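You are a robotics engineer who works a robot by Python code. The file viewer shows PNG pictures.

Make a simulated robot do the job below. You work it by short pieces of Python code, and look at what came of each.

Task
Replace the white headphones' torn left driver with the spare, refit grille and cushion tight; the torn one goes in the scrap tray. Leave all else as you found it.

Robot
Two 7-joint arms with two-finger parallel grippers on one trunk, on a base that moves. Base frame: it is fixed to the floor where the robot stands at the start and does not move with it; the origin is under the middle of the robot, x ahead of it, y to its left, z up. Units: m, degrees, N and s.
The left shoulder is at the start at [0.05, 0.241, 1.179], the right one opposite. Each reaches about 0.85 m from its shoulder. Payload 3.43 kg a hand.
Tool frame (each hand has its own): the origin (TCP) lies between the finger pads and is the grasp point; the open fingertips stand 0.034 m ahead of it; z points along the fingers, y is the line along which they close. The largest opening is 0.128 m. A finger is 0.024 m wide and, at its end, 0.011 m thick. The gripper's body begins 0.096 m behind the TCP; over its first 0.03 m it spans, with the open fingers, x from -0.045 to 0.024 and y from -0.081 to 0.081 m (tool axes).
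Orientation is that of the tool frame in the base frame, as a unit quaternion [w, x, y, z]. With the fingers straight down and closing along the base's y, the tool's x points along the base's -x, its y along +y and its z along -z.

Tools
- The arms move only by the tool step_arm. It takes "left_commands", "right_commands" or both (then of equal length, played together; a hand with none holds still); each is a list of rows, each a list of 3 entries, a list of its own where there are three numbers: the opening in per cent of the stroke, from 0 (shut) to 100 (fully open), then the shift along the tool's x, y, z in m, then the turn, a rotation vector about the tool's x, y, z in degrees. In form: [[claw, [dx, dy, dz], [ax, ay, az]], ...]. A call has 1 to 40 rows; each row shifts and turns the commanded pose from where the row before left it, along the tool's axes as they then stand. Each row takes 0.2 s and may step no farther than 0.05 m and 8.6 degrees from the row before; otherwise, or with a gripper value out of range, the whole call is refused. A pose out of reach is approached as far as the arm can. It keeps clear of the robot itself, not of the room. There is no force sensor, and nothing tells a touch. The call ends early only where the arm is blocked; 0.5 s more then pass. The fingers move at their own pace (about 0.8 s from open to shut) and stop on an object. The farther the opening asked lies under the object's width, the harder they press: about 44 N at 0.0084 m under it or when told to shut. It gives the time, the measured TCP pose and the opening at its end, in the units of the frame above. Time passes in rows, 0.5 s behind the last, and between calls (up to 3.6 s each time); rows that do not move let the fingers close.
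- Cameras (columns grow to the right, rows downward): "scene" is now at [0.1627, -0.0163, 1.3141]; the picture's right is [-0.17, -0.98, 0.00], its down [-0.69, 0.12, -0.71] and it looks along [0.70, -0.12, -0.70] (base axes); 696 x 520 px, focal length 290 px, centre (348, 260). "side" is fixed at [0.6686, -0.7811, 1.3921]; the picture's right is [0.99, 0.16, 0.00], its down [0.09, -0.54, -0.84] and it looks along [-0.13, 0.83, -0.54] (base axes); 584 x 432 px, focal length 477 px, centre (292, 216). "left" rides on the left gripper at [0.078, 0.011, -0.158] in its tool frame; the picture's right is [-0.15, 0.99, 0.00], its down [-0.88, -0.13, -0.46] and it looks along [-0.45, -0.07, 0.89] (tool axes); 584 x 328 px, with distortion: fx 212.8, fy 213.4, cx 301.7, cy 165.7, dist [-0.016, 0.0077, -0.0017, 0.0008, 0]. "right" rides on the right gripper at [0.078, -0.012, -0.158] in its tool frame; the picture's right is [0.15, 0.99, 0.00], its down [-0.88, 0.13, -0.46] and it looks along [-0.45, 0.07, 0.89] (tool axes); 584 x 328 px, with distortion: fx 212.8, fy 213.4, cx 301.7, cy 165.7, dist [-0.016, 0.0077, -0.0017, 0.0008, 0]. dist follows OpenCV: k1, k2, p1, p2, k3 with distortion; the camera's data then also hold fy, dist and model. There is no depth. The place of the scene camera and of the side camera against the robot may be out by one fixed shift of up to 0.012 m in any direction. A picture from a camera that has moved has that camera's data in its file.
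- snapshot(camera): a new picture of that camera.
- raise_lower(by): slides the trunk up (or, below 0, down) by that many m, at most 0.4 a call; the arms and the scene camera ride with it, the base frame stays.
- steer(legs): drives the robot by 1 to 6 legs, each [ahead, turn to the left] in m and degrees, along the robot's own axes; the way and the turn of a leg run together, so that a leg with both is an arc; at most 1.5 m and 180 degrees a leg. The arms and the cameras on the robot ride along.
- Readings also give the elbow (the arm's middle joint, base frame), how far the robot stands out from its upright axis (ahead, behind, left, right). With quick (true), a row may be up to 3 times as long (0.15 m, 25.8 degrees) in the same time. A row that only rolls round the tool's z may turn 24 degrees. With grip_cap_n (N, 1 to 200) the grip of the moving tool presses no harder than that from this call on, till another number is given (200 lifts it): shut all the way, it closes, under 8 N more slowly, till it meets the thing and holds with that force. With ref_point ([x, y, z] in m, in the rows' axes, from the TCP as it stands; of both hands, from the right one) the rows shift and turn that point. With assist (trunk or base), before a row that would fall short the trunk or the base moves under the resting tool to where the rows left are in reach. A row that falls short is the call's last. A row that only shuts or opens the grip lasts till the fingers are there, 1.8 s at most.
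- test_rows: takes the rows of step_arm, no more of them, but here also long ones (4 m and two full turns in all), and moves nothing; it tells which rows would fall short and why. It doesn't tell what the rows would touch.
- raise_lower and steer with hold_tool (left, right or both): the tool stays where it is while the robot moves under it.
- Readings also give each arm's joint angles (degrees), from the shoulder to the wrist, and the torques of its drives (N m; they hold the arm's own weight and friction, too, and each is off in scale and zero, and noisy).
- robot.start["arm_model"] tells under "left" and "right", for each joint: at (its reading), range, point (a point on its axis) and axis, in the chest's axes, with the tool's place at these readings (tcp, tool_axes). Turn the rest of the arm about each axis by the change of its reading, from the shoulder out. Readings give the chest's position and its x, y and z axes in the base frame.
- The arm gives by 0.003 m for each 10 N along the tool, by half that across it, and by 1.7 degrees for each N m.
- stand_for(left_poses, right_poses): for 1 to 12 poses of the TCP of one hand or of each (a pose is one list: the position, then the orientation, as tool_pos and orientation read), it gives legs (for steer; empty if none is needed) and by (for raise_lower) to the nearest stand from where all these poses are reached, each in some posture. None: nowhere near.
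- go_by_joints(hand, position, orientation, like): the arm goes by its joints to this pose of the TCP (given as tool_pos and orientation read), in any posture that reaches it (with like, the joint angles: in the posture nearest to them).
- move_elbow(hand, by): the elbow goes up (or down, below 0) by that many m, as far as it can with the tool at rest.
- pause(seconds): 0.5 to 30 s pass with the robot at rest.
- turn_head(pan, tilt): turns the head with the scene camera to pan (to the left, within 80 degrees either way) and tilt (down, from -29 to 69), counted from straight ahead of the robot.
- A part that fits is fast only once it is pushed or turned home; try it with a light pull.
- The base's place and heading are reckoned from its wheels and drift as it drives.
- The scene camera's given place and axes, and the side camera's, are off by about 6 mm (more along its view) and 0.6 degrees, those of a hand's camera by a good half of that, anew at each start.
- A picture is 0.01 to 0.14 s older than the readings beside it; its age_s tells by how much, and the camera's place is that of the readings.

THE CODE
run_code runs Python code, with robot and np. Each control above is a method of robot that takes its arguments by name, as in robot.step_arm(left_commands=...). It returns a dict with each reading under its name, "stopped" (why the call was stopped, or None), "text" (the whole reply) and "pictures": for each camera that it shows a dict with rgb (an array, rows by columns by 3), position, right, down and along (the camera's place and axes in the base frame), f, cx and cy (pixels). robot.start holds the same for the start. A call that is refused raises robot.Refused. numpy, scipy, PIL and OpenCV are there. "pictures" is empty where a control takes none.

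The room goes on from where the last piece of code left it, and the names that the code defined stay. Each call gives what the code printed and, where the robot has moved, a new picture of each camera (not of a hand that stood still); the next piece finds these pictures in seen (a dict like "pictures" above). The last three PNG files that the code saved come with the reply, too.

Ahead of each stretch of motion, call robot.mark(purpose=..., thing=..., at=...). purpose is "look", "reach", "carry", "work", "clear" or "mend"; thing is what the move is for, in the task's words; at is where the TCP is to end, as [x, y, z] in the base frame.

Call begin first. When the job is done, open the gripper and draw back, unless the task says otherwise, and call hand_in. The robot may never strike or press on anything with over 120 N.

Request:
begin()

```text
The code runs in /workdir/runs/start0.
time: 0.0
left_tool_pos: [0.4885, 0.1415, 1.0447]
left_orientation: [-0.001, 0.0, 1.0, 0.0]
left_opening: 0.1279
left_joint angles: [97.8, 31.2, -82.6, 89.8, -83.2, 101.4, -120.4]
left_joint torques: [7.52, 0.38, 6.93, -0.46, -0.21, 0.15, 0.33]
left_elbow: [0.3239, 0.3832, 1.2194]
right_tool_pos: [0.4301, -0.2704, 1.0581]
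right_orientation: [0.0, 0.0, 1.0, 0.0]
right_opening: 0.1281
right_joint angles: [83.0, 52.2, -59.5, 106.2, -87.1, 115.2, -126.5]
right_joint torques: [11.22, 0.29, 5.61, -0.04, -0.01, 0.03, 0.02]
right_elbow: [0.2525, -0.4723, 1.164]
trunk travel left (down, up): [-0.35, 0.051]
robot x, y, heading: [0.0017, 0.0, -0.2]
stands out: [0.535, 0.28, 0.45, 0.547]
chest position: [0.0003, -0.0004, 1.1793]
chest axes: [[1.0, 0.0, 0.0], [0.0, 1.0, 0.0], [0.0, 0.0, 1.0]]
head pan, tilt: [-10.0, 44.8]
at 0 s; pictures: scene, right, left, side
```

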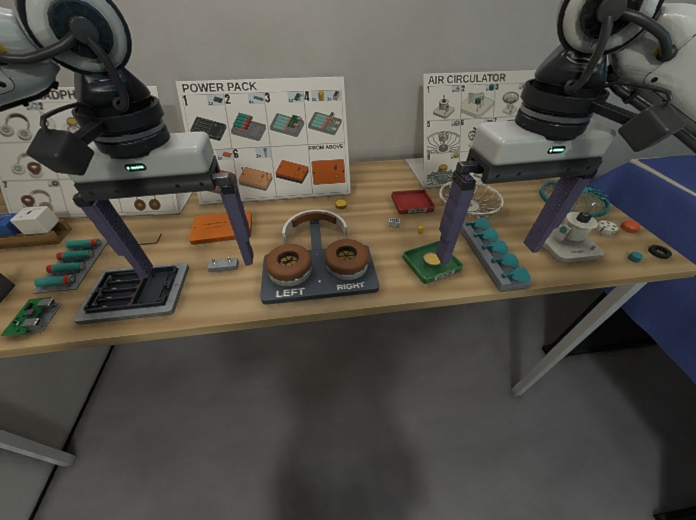

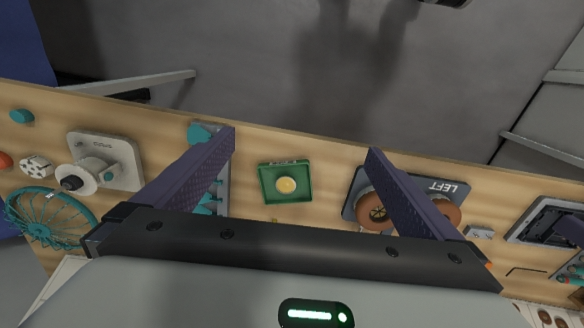

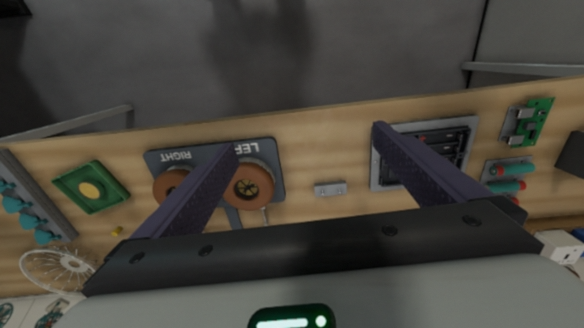

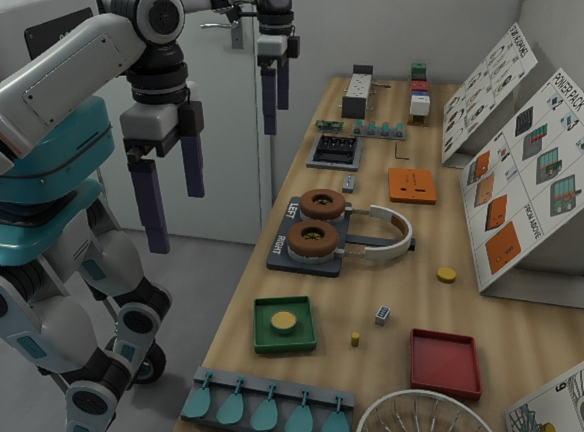

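```python
from PIL import Image
import cv2, json
st=robot.start
print(st.keys())
for k,v in st['pictures'].items():
    print(k,{a:(b if a!='rgb' else b.shape) for a,b in v.items()})
print(st['arm_model'])
def crop(p,box,s,name):
    im=Image.fromarray(p['rgb'] if isinstance(p,dict) else p).crop(box)
    im=im.resize((int(im.width*s),int(im.height*s)),Image.LANCZOS); im.save(name); return im
P=st['pictures']
crop(P['scene'],(0,70,200,240),5,'a.png')
crop(P['scene'],(240,170,480,320),5,'b.png')
crop(P['side'],(230,160,500,410),4,'c.png')
```

```text
dict_keys(['stopped', 'text', 'time', 'left_tool_pos', 'left_orientation', 'left_opening', 'left_joint angles', 'left_joint torques', 'left_elbow', 'right_tool_pos', 'right_orientation', 'right_opening', 'right_joint angles', 'right_joint torques', 'right_elbow', 'trunk travel left (down, up)', 'robot x, y, heading', 'stands out', 'chest position', 'chest axes', 'head pan, tilt', 'pictures', 'arm_model'])
scene {'position': array([ 0.1627, -0.0163,  1.3141]), 'right': array([-0.173 , -0.9849,  0.    ]), 'down': array([-0.6944,  0.122 , -0.7092]), 'along': array([ 0.6985, -0.1227, -0.705 ]), 'f': 289.9, 'cx': 348.0, 'cy': 260.0, 'age_s': 0.126, 'rgb': (520, 696, 3)}
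right {'position': array([ 0.352 , -0.2812,  1.2157]), 'right': array([-1.436e-01,  9.896e-01,  7.000e-04]), 'down': array([0.8807, 0.1275, 0.4563]), 'along': array([ 0.4514,  0.0661, -0.8899]), 'f': 212.8, 'cx': 301.7, 'cy': 165.7, 'fy': 213.4, 'dist': array([-0.016 ,  0.0077, -0.0017,  0.0008,  0.    ]), 'model': 'radial', 'age_s': 0.11, 'rgb': (328, 584, 3)}
left {'position': array([0.4097, 0.1516, 1.2018]), 'right': array([ 1.459e-01,  9.893e-01, -5.000e-04]), 'down': array([ 0.8799, -0.1296,  0.4572]), 'along': array([ 0.4522, -0.0672, -0.8894]), 'f': 212.8, 'cx': 301.7, 'cy': 165.7, 'fy': 213.4, 'dist': array([-0.016 ,  0.0077, -0.0017,  0.0008,  0.    ]), 'model': 'radial', 'age_s': 0.119, 'rgb': (328, 584, 3)}
side {'position': array([ 0.6686, -0.7811,  1.3921]), 'right': array([0.9873, 0.1587, 0.    ]), 'down': array([ 0.0864, -0.5373, -0.839 ]), 'along': array([-0.1332,  0.8283, -0.5442]), 'f': 477.2, 'cx': 292.0, 'cy': 216.0, 'age_s': 0.103, 'rgb': (432, 584, 3)}
{'left': {'at': [97.79, 31.23, -82.64, 89.75, -83.25, 101.36, -120.36], 'range': [[-66.0, 170.0], [-23.0, 147.0], [-147.0, 147.0], [2.0, 144.0], [-164.0, 164.0], [-115.0, 115.0], [-172.0, 172.0]], 'point': [[0.05, 0.1767, 0.0], [0.05, 0.2411, 0.0], [0.1288, 0.2894, 0.0108], [0.3225, 0.3849, 0.0399], [0.387, 0.3142, 0.0611], [0.4881, 0.1416, 0.1013], [0.4881, 0.1416, 0.0463]], 'axis': [[0.0, -1.0, 0.0], [-0.1355, 0.0, 0.9908], [-0.8472, -0.5185, -0.1159], [0.2002, -0.1095, -0.9736], [-0.4957, 0.8458, -0.1971], [0.8628, 0.5056, -0.0003], [0.0002, 0.0002, 1.0]], 'slides': [False, False, False, False, False, False, False], 'tcp': [0.488, 0.1416, -0.1347], 'tool_axes': [[-1.0, -0.0003, 0.0002], [-0.0003, 1.0, -0.0002], [-0.0002, -0.0002, -1.0]]}, 'right': {'at': [83.03, 52.18, -59.49, 106.18, -87.08, 115.16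, -126.49], 'range': [[-66.0, 170.0], [-23.0, 147.0], [-147.0, 147.0], [2.0, 144.0], [-164.0, 164.0], [-115.0, 115.0], [-172.0, 172.0]], 'point': [[0.05, -0.1768, 0.0], [0.05, -0.2412, 0.0], [0.1066, -0.3146, -0.0069], [0.2534, -0.4755, -0.0147], [0.3209, -0.4179, 0.0271], [0.4307, -0.2695, 0.1138], [0.4307, -0.2694, 0.0588]], 'axis': [[0.0, -1.0, 0.0], [-0.1214, 0.0, -0.9926], [0.6086, -0.79, -0.0744], [-0.2934, -0.3112, 0.9039], [0.5384, 0.7275, 0.4253], [-0.8039, 0.5948, 0.0002], [-0.0001, 0.0002, -1.0]], 'slides': [False, False, False, False, False, False, False], 'tcp': [0.4307, -0.2694, -0.1222], 'tool_axes': [[-1.0, 0.0002, 0.0001], [0.0002, 1.0, 0.0002], [-0.0001, 0.0002, -1.0]]}}
at 0 s; pictures: a.png, b.png, c.png
```

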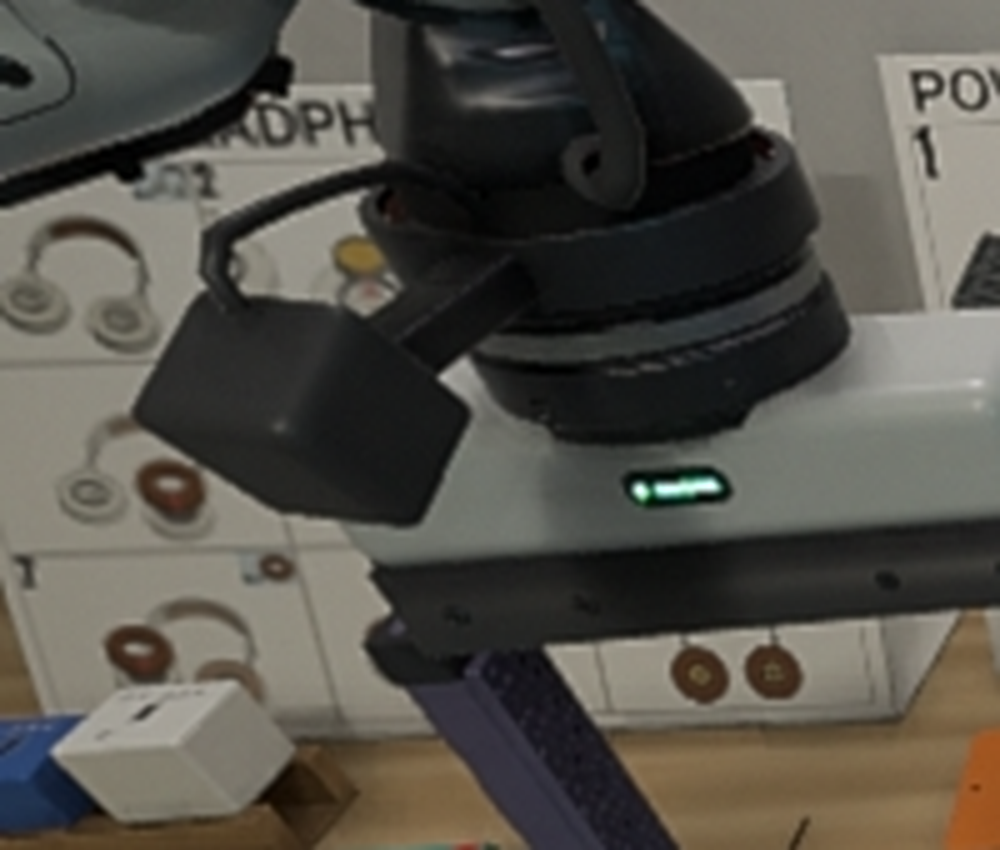

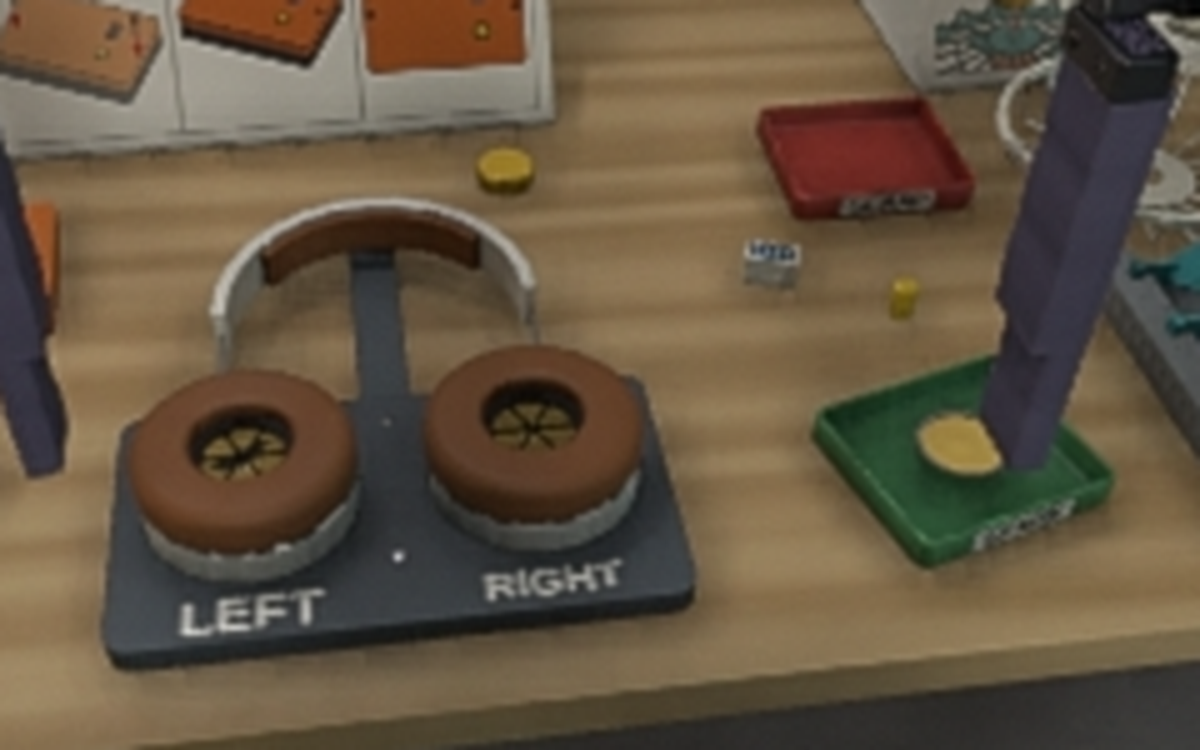

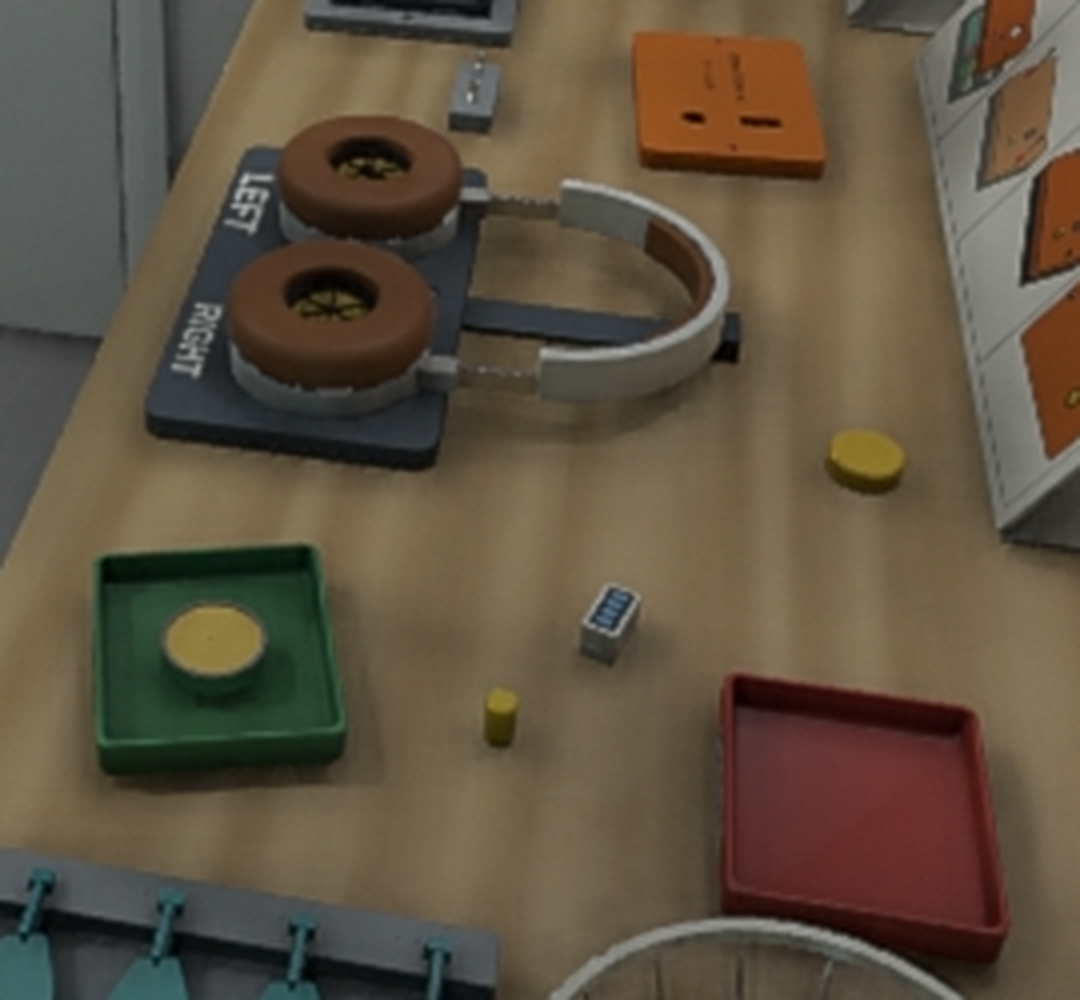

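```python
crop(P['side'],(420,10,560,180),6,'a.png')
crop(P['left'],(130,125,310,235),6,'b.png')
crop(P['right'],(240,140,480,250),5,'c.png')
```

```text
at 0 s; pictures: a.png, b.png, c.png
```

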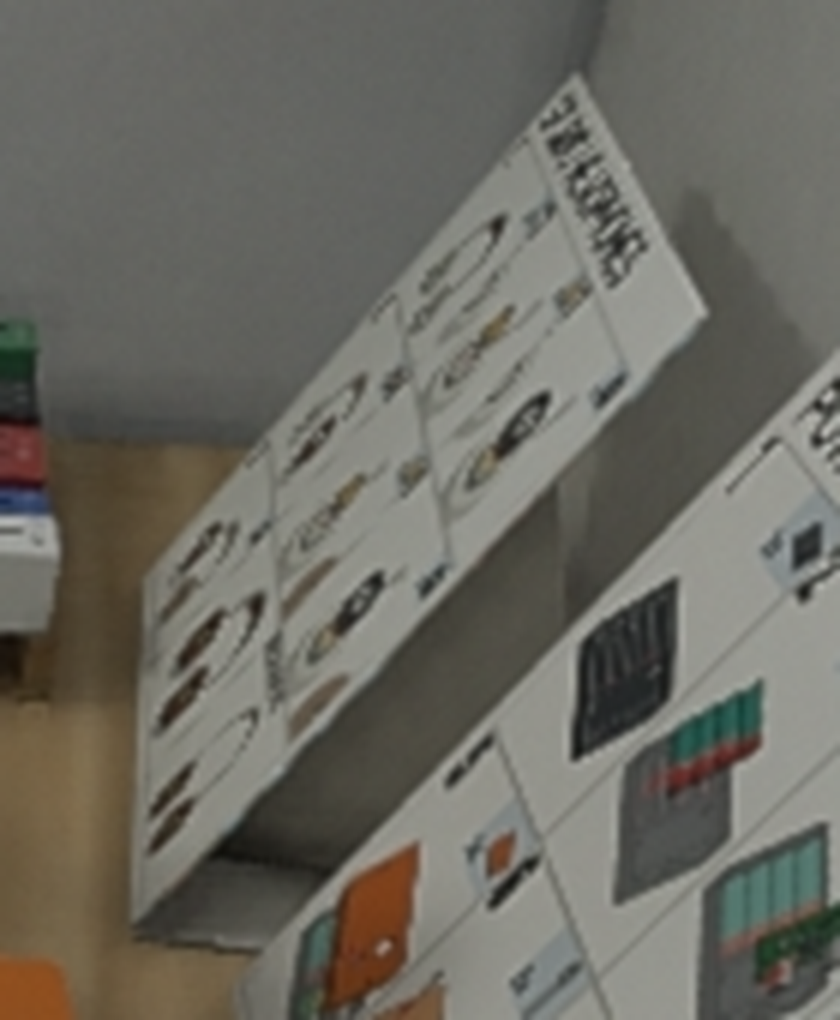

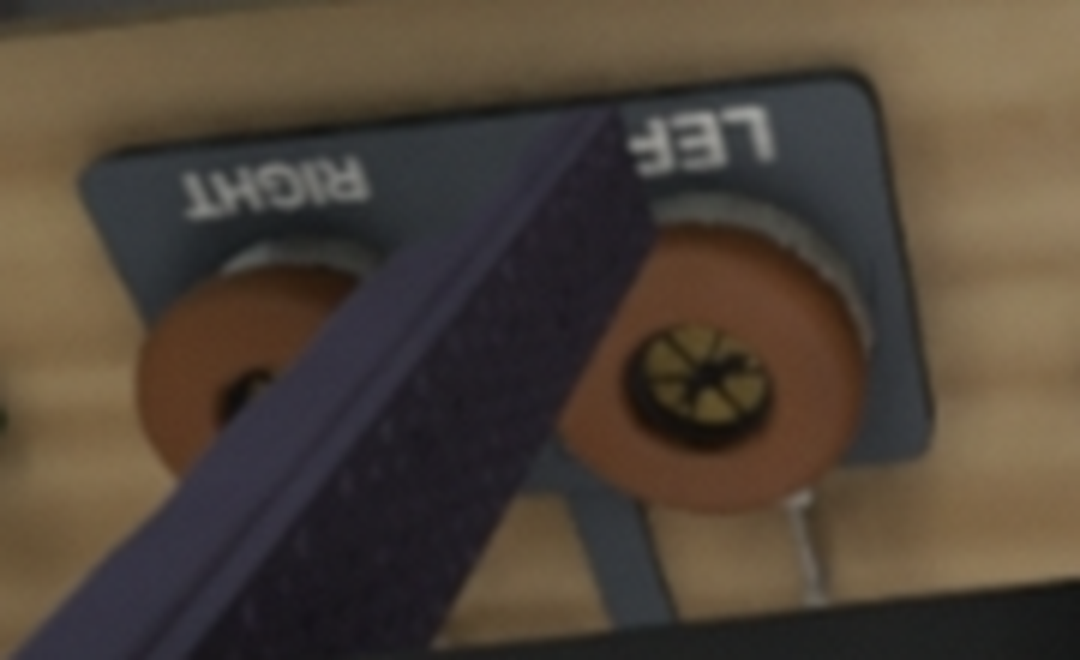

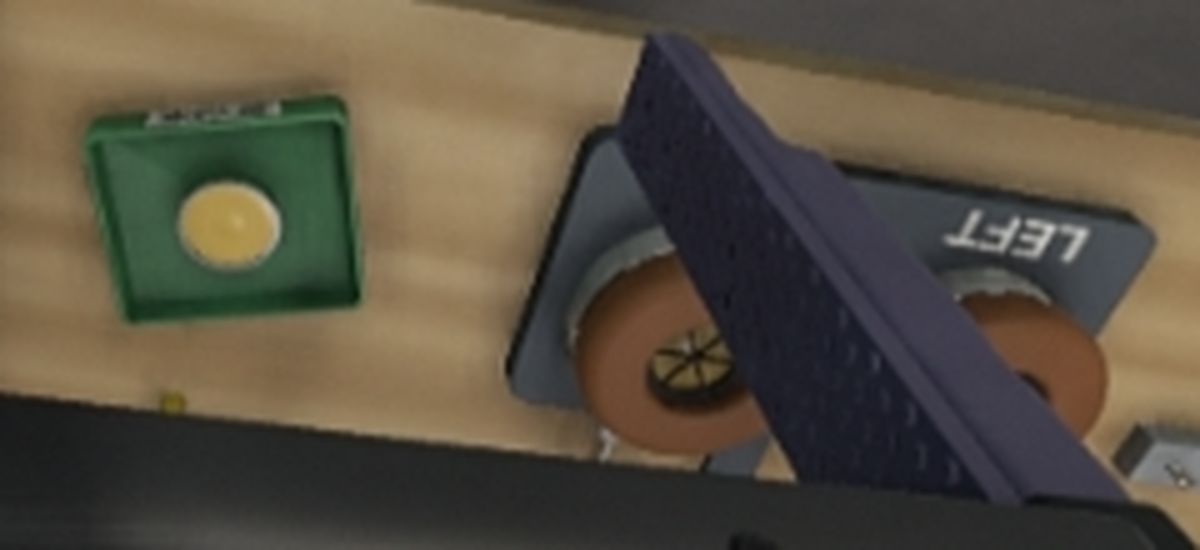

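```python
from scipy.spatial.transform import Rotation as R
from scipy.optimize import least_squares
def Kd(p):
    return np.array([[p['f'],0,p['cx']],[0,p.get('fy',p['f']),p['cy']],[0,0,1.]]), np.array(p.get('dist',np.zeros(5)),float)
def Rc(p):
    M=np.array([p['right'],p['down'],p['along']],float).T
    u,s,vt=np.linalg.svd(M); return u@vt
def ray(p,uv):
    K,d=Kd(p)
    n=cv2.undistortPoints(np.array([[uv]],float),K,d)[0,0]
    v=Rc(p)@np.array([n[0],n[1],1.]); return np.array(p['position'],float), v/np.linalg.norm(v)
def proj(p,X):
    K,d=Kd(p); X=np.atleast_2d(np.array(X,float))
    Xc=(X-np.array(p['position']))@Rc(p)
    return cv2.projectPoints(Xc,np.zeros(3),np.zeros(3),K,d)[0][:,0,:]
def onz(p,uv,z):
    o,v=ray(p,uv); return o+v*(z-o[2])/v[2]
def tri(obs):
    A=np.zeros((3,3));b=np.zeros(3)
    for p,uv in obs:
        o,v=ray(p,uv);M=np.eye(3)-np.outer(v,v);A+=M;b+=M@o
    X=np.linalg.solve(A,b)
    return X.round(4),[ (proj(p,X)[0]-np.array(uv)).round(1) for p,uv in obs]
sc,sd,L,Rr=P['scene'],P['side'],P['left'],P['right']
s_=lambda x,y:(240+x/5,170+y/5)
d_=lambda x,y:(230+x/4,160+y/4)
l_=lambda x,y:(130+x/6,125+y/6)
r_=lambda x,y:(240+x/5,140+y/5)
print('Lcush hole',tri([(sc,s_(241,434)),(sd,d_(371,158)),(L,l_(697,387))]))
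print('Rcush hole',tri([(sc,s_(533,407)),(sd,d_(331,292))]))
print('spare',tri([(sc,s_(961,441)),(sd,d_(214,640)),(Rr,r_(229,225))]))
print('yellow pin',tri([(sc,s_(904,285)),(sd,d_(501,700))]))
print('yellow disc',tri([(sc,s_(505,164)),(sd,d_(866,455))]))
print('plate FR top',tri([(sc,s_(693,590)),(sd,d_(148,415)),(L,l_(85,165))]))
print('plate FL top',tri([(sc,s_(106,652)),(sd,d_(248,148)),(L,l_(872,72)),(Rr,r_(1155,225))]))
print('red FL',tri([(sc,s_(793,195)),(sd,d_(728,677))]))
print('red FR',tri([(sc,s_(972,177)),(sd,d_(722,890))]))
print('red BR',tri([(sc,s_(922,98)),(sd,d_(1005,932))]))
print('red BL',tri([(sc,s_(758,108)),(sd,d_(975,710))]))
print('green FL',tri([(sc,s_(922,545)),(sd,d_(96,556)),(Rr,r_(345,113))]))
print('green FR',tri([(sc,s_(1113,473)),(sd,d_(100,745)),(Rr,r_(87,137))]))
print('green BL',tri([(sc,s_(814,415)),(sd,d_(318,545)),(Rr,r_(362,305))]))
```

```text
Lcush hole (array([0.5973, 0.0302, 0.9033]), [array([0.1, 0.9]), array([-1.4,  0.4]), array([0.7, 2.5])])
Rcush hole (array([ 0.5943, -0.0889,  0.9047]), [array([-0.1, -0.2]), array([-0.2,  0.2])])
spare (array([ 0.5738, -0.2766,  0.8719]), [array([0.9, 0.2]), array([-0.6,  1.1]), array([1.5, 1.2])])
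yellow pin (array([ 0.6819, -0.2878,  0.8726]), [array([0., 0.]), array([ 0., -0.])])
yellow disc (array([ 0.83  , -0.1144,  0.8643]), [array([0.1, 0.2]), array([ 0.2, -0.3])])
plate FR top (array([ 0.5183, -0.1404,  0.8658]), [array([-0.2, -0.1]), array([-1.6,  0.3]), array([0.8, 1.4])])
plate FL top (array([0.5267, 0.0889, 0.8633]), [array([0.4, 1. ]), array([-0.9,  2.3]), array([-0.2,  2.7]), array([3.7, 0.9])])
red FL (array([ 0.7653, -0.2586,  0.8698]), [array([0.4, 0.6]), array([ 0.9, -0.9])])
red FR (array([ 0.7592, -0.3559,  0.8726]), [array([0.7, 0.9]), array([ 1.8, -1.6])])
red BR (array([ 0.8459, -0.359 ,  0.8707]), [array([0.1, 0.1]), array([ 0.2, -0.2])])
red BL (array([ 0.8512, -0.2633,  0.8709]), [array([0.1, 0.2]), array([ 0.2, -0.3])])
green FL (array([ 0.5202, -0.2394,  0.8714]), [array([ 1.3, -0.1]), array([-0.4,  1.4]), array([2.1, 1.1])])
green FR (array([ 0.5432, -0.3326,  0.8724]), [array([1. , 0.3]), array([-0.4,  0.7]), array([1.3, 1.2])])
green BL (array([ 0.6046, -0.2193,  0.87  ]), [array([ 0.5, -0.5]), array([-1.1,  2. ]), array([1.7, 1.1])])
at 0 s; pictures: none, as the robot has not moved
```

```python
print('band L end top',tri([(sc,s_(218,312)),(sd,d_(563,181))]))
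print('band R end top',tri([(sc,s_(528,285)),(sd,d_(541,352))]))
for uv in [(462,192),(487,193),(462,215),(487,215)]: print('Lyoke', [onz(sd,d_(*uv),z).round(3) for z in (0.875,0.885,0.895)])
print('L slider in left cam',[onz(L,l_(800,500),z).round(3) for z in (0.88,0.89)],[onz(L,l_(818,600),z).round(3) for z in (0.88,0.89)])
print('card BR',tri([(sc,(180,213)),(sd,(420+135/6,10+935/6))]))
print('card TR',tri([(sc,(156.5,86)),(sd,(420+706/6,10+315/6))]))
def Q(q): return R.from_quat([q[1],q[2],q[3],q[0]])
def toq(r):
    x,y,z,w=r.as_quat(); return [w,x,y,z]
DOWN=Q([0,0,1,0])
def yawR(a,tilt=0): return R.from_euler('z',a,degrees=True)*DOWN*R.from_euler('y',tilt,degrees=True)
cmd={h:[np.array(st[h+'_tool_pos'],float),Q(st[h+'_orientation']),100.0] for h in('left','right')}
def plan(h,wps,vmax=0.04,wmax=7.0,nmin=2,n=None,start=None,ease=True,rnd=0.0):
    """wps: list of (pos,rot,claw). one flowing path; returns list of (pos,rot,claw)"""
    p0,r0,c0=start or cmd[h]
    pts=[(np.array(p0,float),r0,c0)]
    for p,r,c in wps:
        pts.append((np.array(p,float) if p is not None else pts[-1][0], r if r is not None else pts[-1][1], c if c is not None else pts[-1][2]))
    cost=[max(np.linalg.norm(b[0]-a[0])/vmax,np.degrees((a[1].inv()*b[1]).magnitude())/wmax,1e-6) for a,b in zip(pts,pts[1:])]
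    S=np.r_[0,np.cumsum(cost)];T=S[-1]
    def at(s):
        i=min(np.searchsorted(S,s,side='right')-1,len(cost)-1);f=(s-S[i])/cost[i];a,b=pts[i],pts[i+1]
        return a[0]+f*(b[0]-a[0]), a[1]*R.from_rotvec((a[1].inv()*b[1]).as_rotvec()*f), a[2]+f*(b[2]-a[2])
    def prof(N):
        w=np.ones(N)
        if ease and N>=4: w[0]=w[-1]=0.35; w[1]=w[-2]=0.75
        return w
    N=n or nmin
    while not n and T/prof(N).sum()>1.0: N+=1
    w=prof(N);ss=np.cumsum(w)/w.sum()*T
    out=[]
    for s in ss:
        s=min(s,T);p,r,c=at(s)
        if rnd>0:
            d=min(rnd,s,T-s)
            if d>1e-9: p=np.mean([at(s+k*d)[0] for k in np.linspace(-1,1,9)],axis=0)
        out.append((p,r,c))
    return out
def rows_of(h,path,start=None):
    p,r,c=start or cmd[h];rows=[]
    for p1,r1,c1 in path:
        rows.append([float(np.clip(c1,0,100)),r.inv().apply(p1-p).tolist(),np.degrees((r.inv()*r1).as_rotvec()).tolist()]);p,r=p1,r1
    return rows
last=st
def show(o,hs=('left','right')):
    print('t',o['time'],'stopped',o['stopped'])
    for h in hs:
        if h+'_tool_pos' not in o: continue
        p=np.array(o[h+'_tool_pos']);r=Q(o[h+'_orientation'])
        print(h,p,'err mm',((p-cmd[h][0])*1000).round(1),'rot err',np.degrees((r*cmd[h][1].inv()).as_rotvec()).round(2),'open',o[h+'_opening'])
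        print('   j',o[h+'_joint angles'],'tq',o[h+'_joint torques'],'elb',o[h+'_elbow'])
def run(left=None,right=None,**kw):
    global last
    paths={k:list(v) for k,v in (('left',left),('right',right)) if v}
    N=max(len(v) for v in paths.values())
    for k,v in paths.items(): v+= [v[-1]]*(N-len(v))
    o=robot.step_arm(**{k+'_commands':rows_of(k,v) for k,v in paths.items()},**kw)
    for k,v in paths.items(): cmd[k]=list(v[-1])
    last=o; show(o,paths.keys())
    if o['stopped']: print(o['text'])
    return o
def test(h,path,start=None):
    o=robot.test_rows(**{h+'_commands':rows_of(h,path,start)}); print(o['text']); return o
for yaw in (90,60,45,0):
    print(yaw); test('left',plan('left',[((0.597,0.03,1.0),yawR(yaw),100),((0.597,0.03,0.915),None,100)]))
```

```text
band L end top (array([0.6944, 0.04  , 0.8933]), [array([-0.3, -0.4]), array([-0.3,  0.4])])
band R end top (array([ 0.6885, -0.1028,  0.8931]), [array([-0.1, -0.1]), array([-0.1,  0.1])])
Lyoke [array([0.645, 0.053, 0.875]), array([0.646, 0.037, 0.885]), array([0.646, 0.021, 0.895])]
Lyoke [array([0.658, 0.054, 0.875]), array([0.658, 0.038, 0.885]), array([0.658, 0.022, 0.895])]
Lyoke [array([0.647, 0.031, 0.875]), array([0.647, 0.015, 0.885]), array([ 0.648, -0.   ,  0.895])]
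Lyoke [array([0.659, 0.033, 0.875]), array([0.659, 0.017, 0.885]), array([0.659, 0.002, 0.895])]
L slider in left cam [array([0.653, 0.042, 0.88 ]), array([0.645, 0.045, 0.89 ])] [array([0.694, 0.038, 0.88 ]), array([0.685, 0.042, 0.89 ])]
card BR (array([0.8669, 0.3146, 0.8579]), [array([0.1, 0.1]), array([ 0.1, -0.1])])
card TR (array([1.015 , 0.2988, 1.1195]), [array([0.2, 0.4]), array([ 0.2, -0.5])])
90
every row is in reach
60
every row is in reach
45
every row is in reach
0
every row is in reach
at 0 s; pictures: scene, side
```

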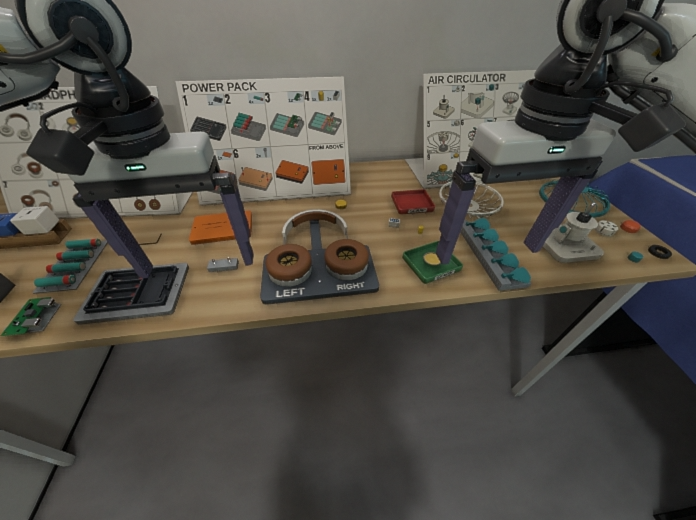

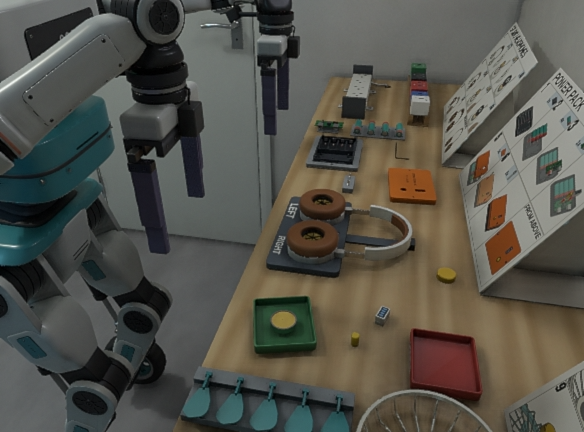

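```python
tgt=(0.597,0.031,1.0)
robot.mark(purpose="reach",thing="left cushion",at=list(tgt))
o=run(left=plan('left',[(tgt,yawR(45),100)],vmax=0.03))
```

```text
t 2.2 stopped None
left [0.5962 0.0306 0.998 ] err mm [-0.8 -0.4 -2. ] rot err [-0.11 -0.04 -0.33] open 0.1279
   j [94.9, -1.6, -87.3, 39.4, -88.9, 95.3, -94.1] tq [9.09, 1.24, 4.55, -0.31, -0.26, 0.03, 0.42] elb [0.3606, 0.2141, 1.2051]
at 2 s; pictures: scene, left, side
```

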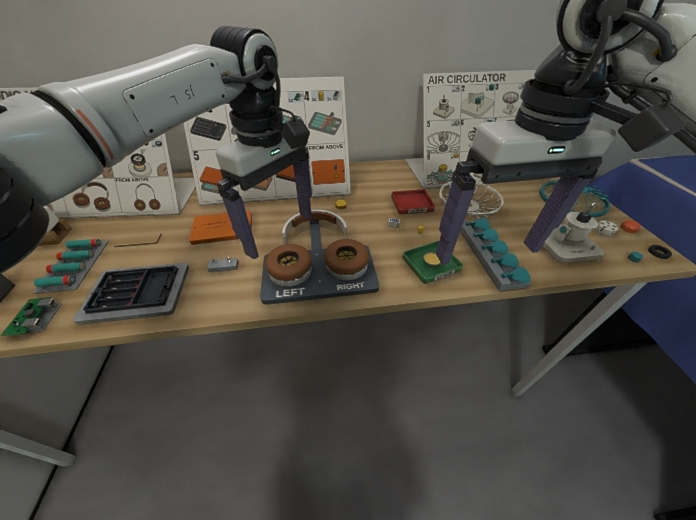

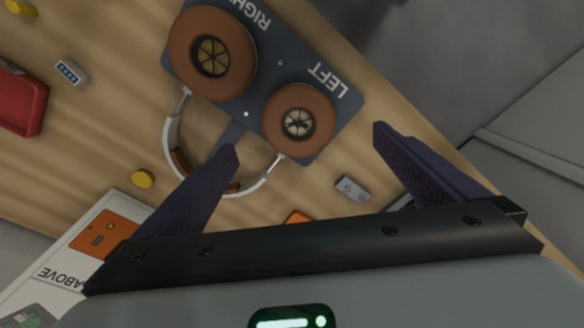

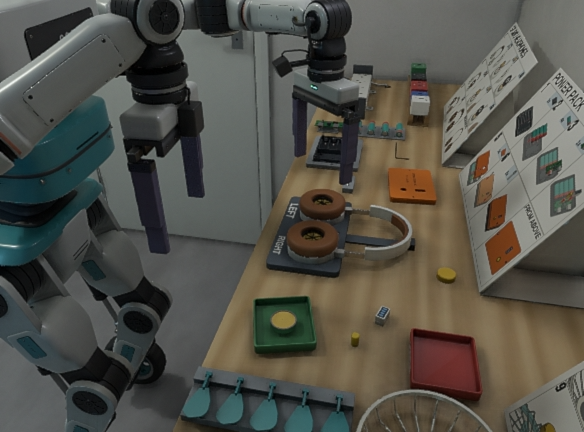

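```python
S1=dict(seen)
crop(seen['left'],(240,60,370,180),8,'a.png')
crop(seen['left'],(150,0,280,120),8,'b.png')
crop(seen['scene'],(50,130,200,225),8,'c.png')
```

```text
at 2 s; pictures: a.png, b.png, c.png
```

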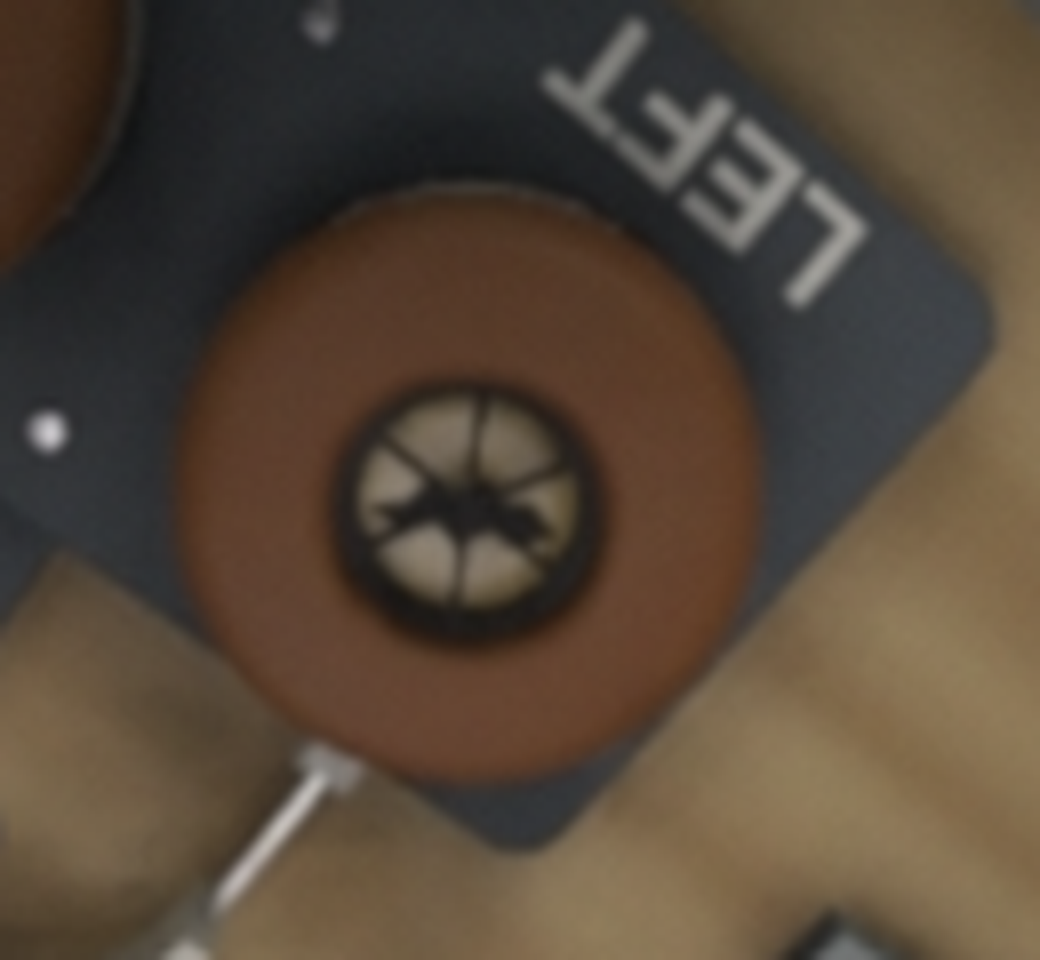

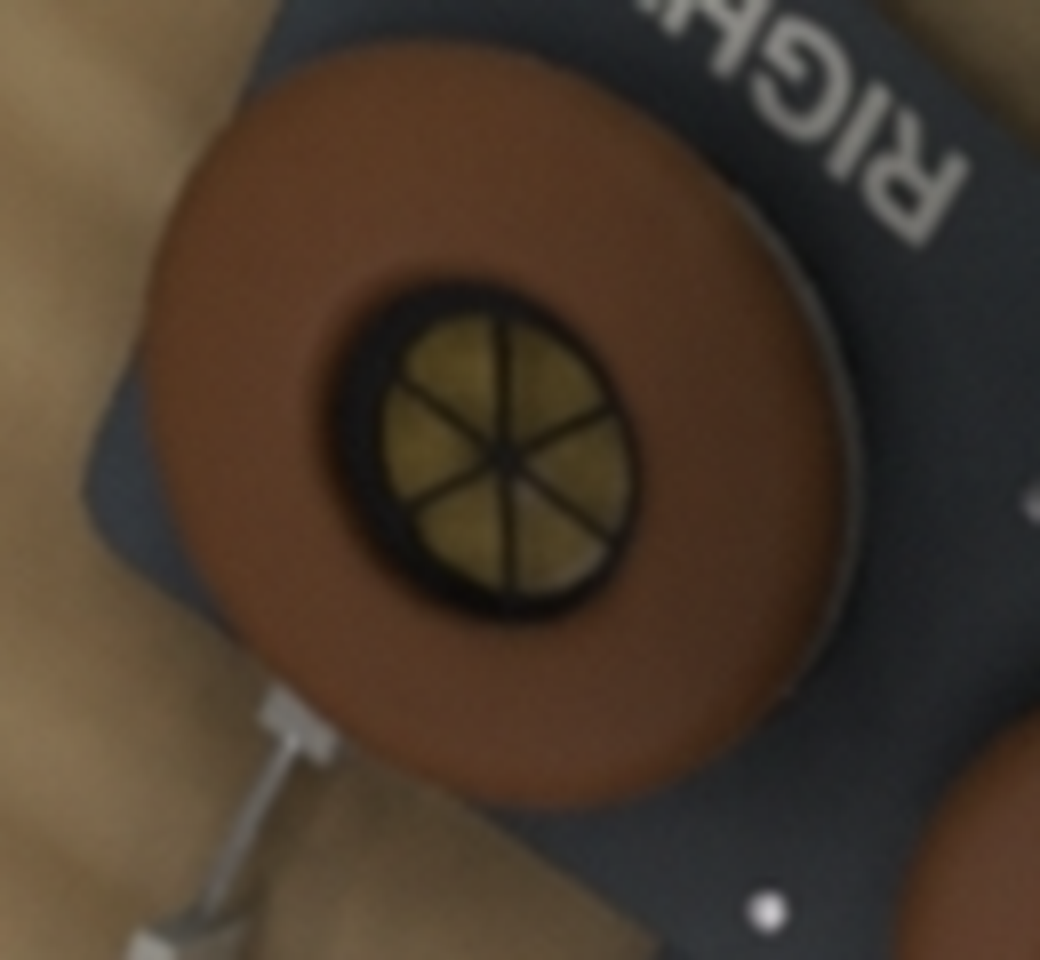

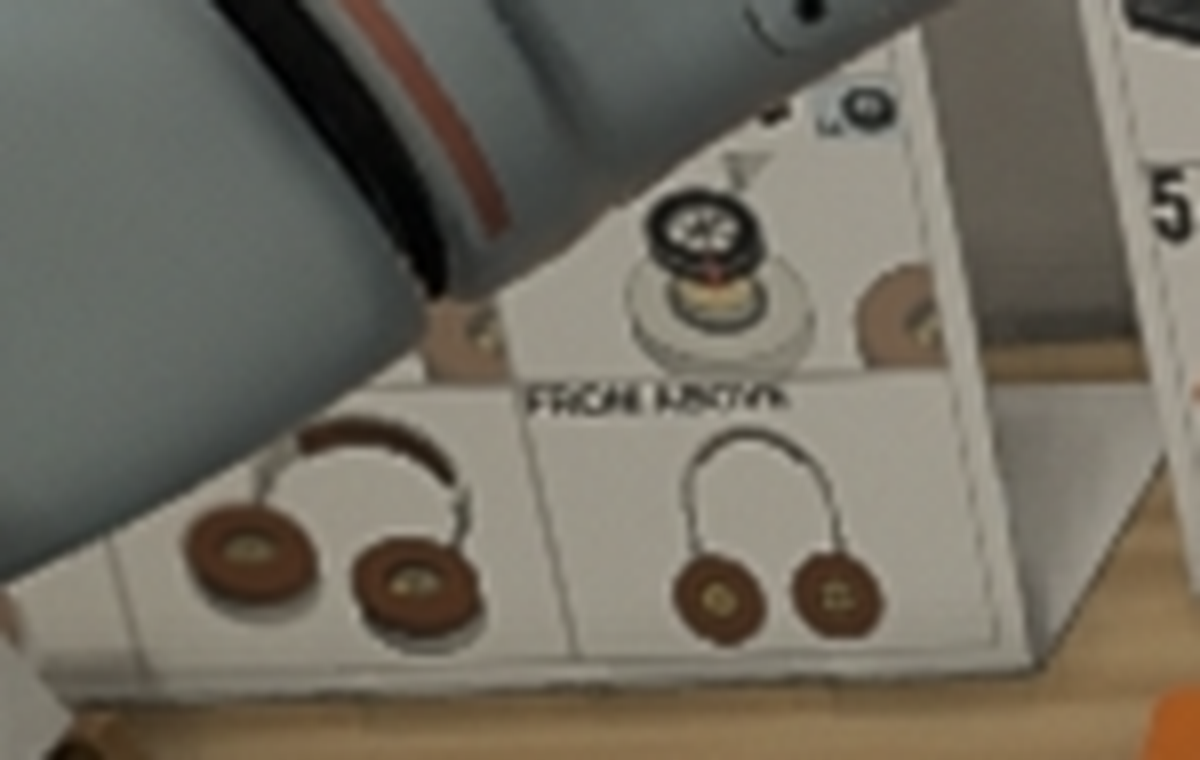

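```python
crop(sc,(0,100,90,215),10,'a.png')
crop(S1['scene'],(105,135,175,182),16,'b.png')
crop(sc,(410,65,560,190),7,'c.png')
```

```text
at 2 s; pictures: a.png, b.png, c.png
```

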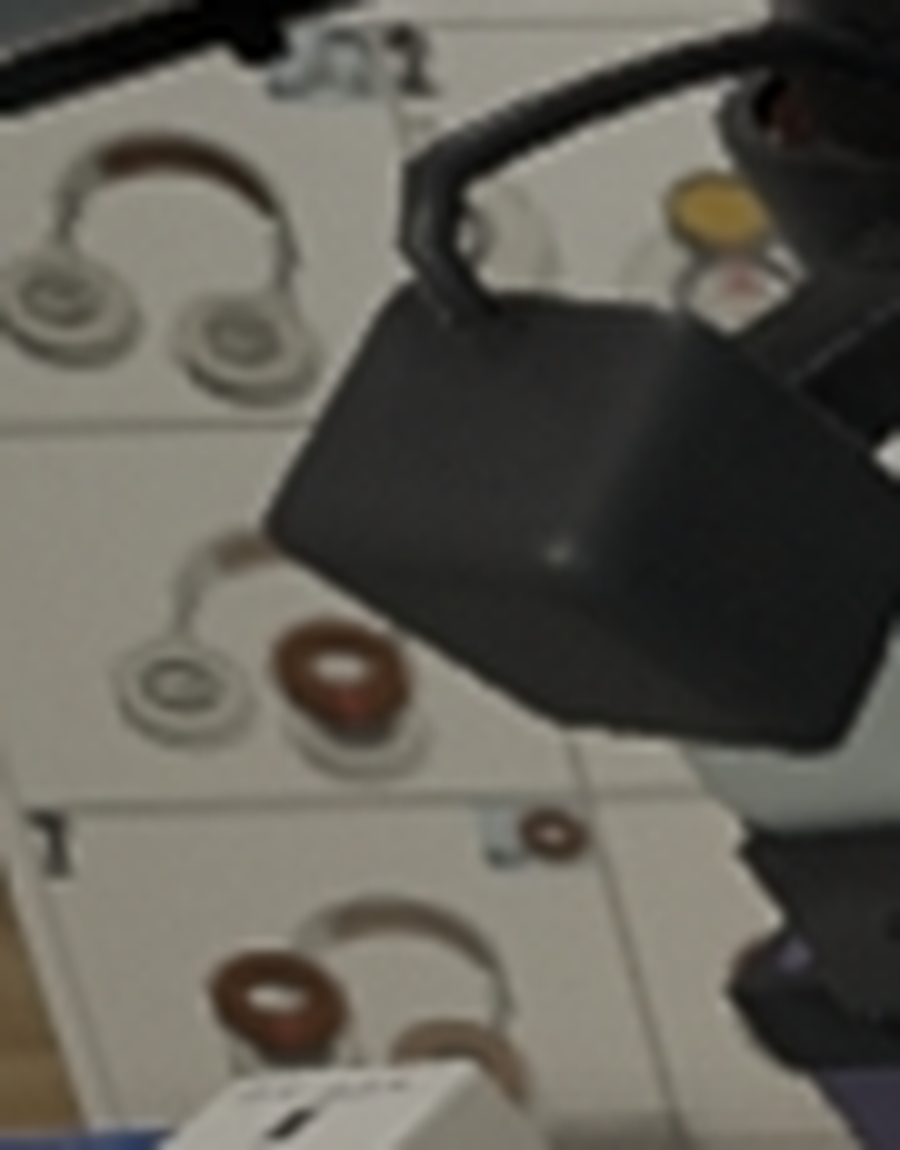

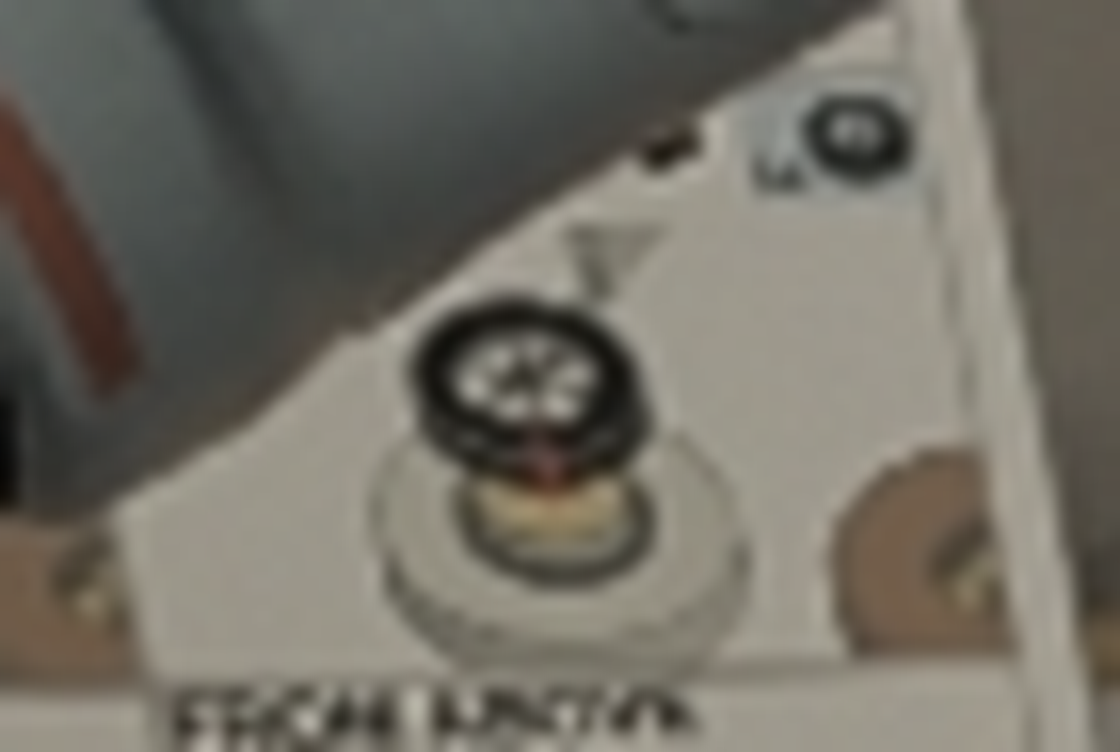

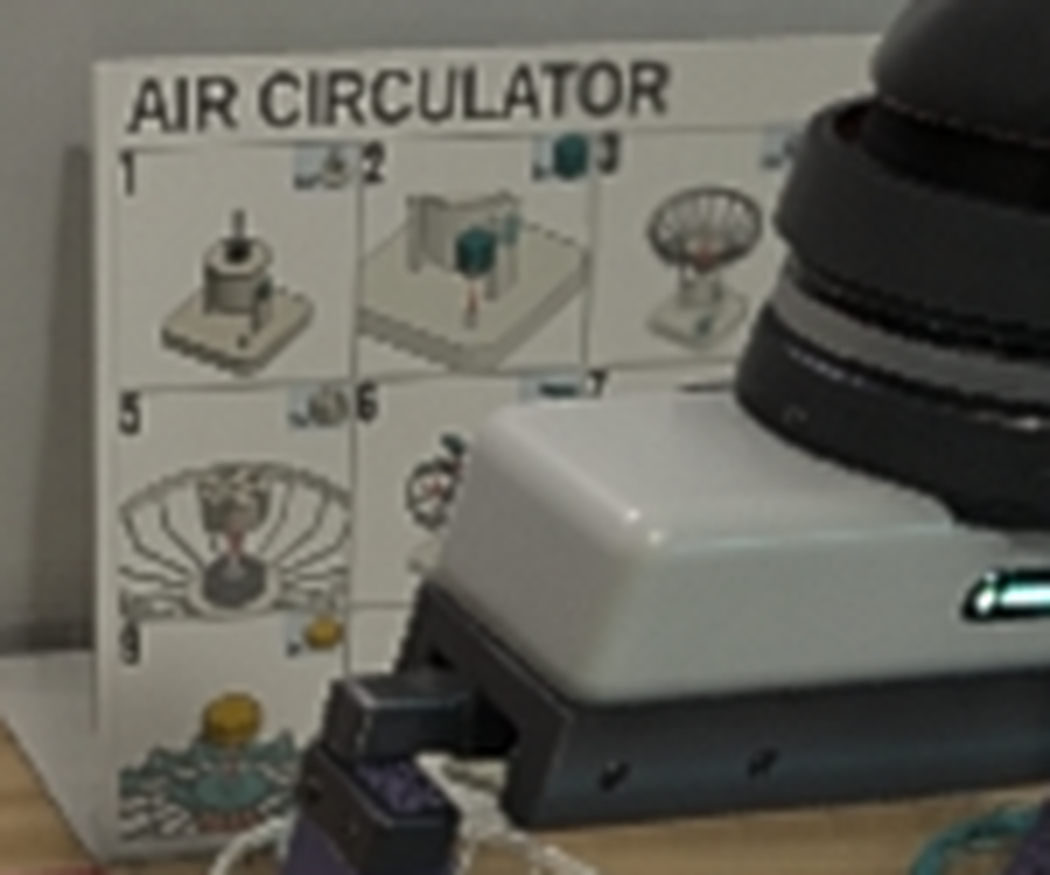

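```python
crop(sc,(170,72,355,205),6.5,'a.png')
crop(sd,(455,60,584,300),4.5,'b.png')
# rectify the headphones card from the side camera
BR=np.array([0.8669,0.3146,0.8579]);TR=np.array([1.015,0.2988,1.1195])
src=np.float32([[420+576/6,10+72/6],[420+706/6,10+315/6],[420+135/6,10+935/6],[420+145/6,10+582/6]])
H=cv2.getPerspectiveTransform(np.float32([[0,0],[900,0],[900,800],[0,800]]),src-0.5)
Image.fromarray(cv2.warpPerspective(sd['rgb'],H,(900,800),flags=cv2.INTER_CUBIC|cv2.WARP_INVERSE_MAP)).save('c.png')
```

```text
at 2 s; pictures: a.png, b.png, c.png
```

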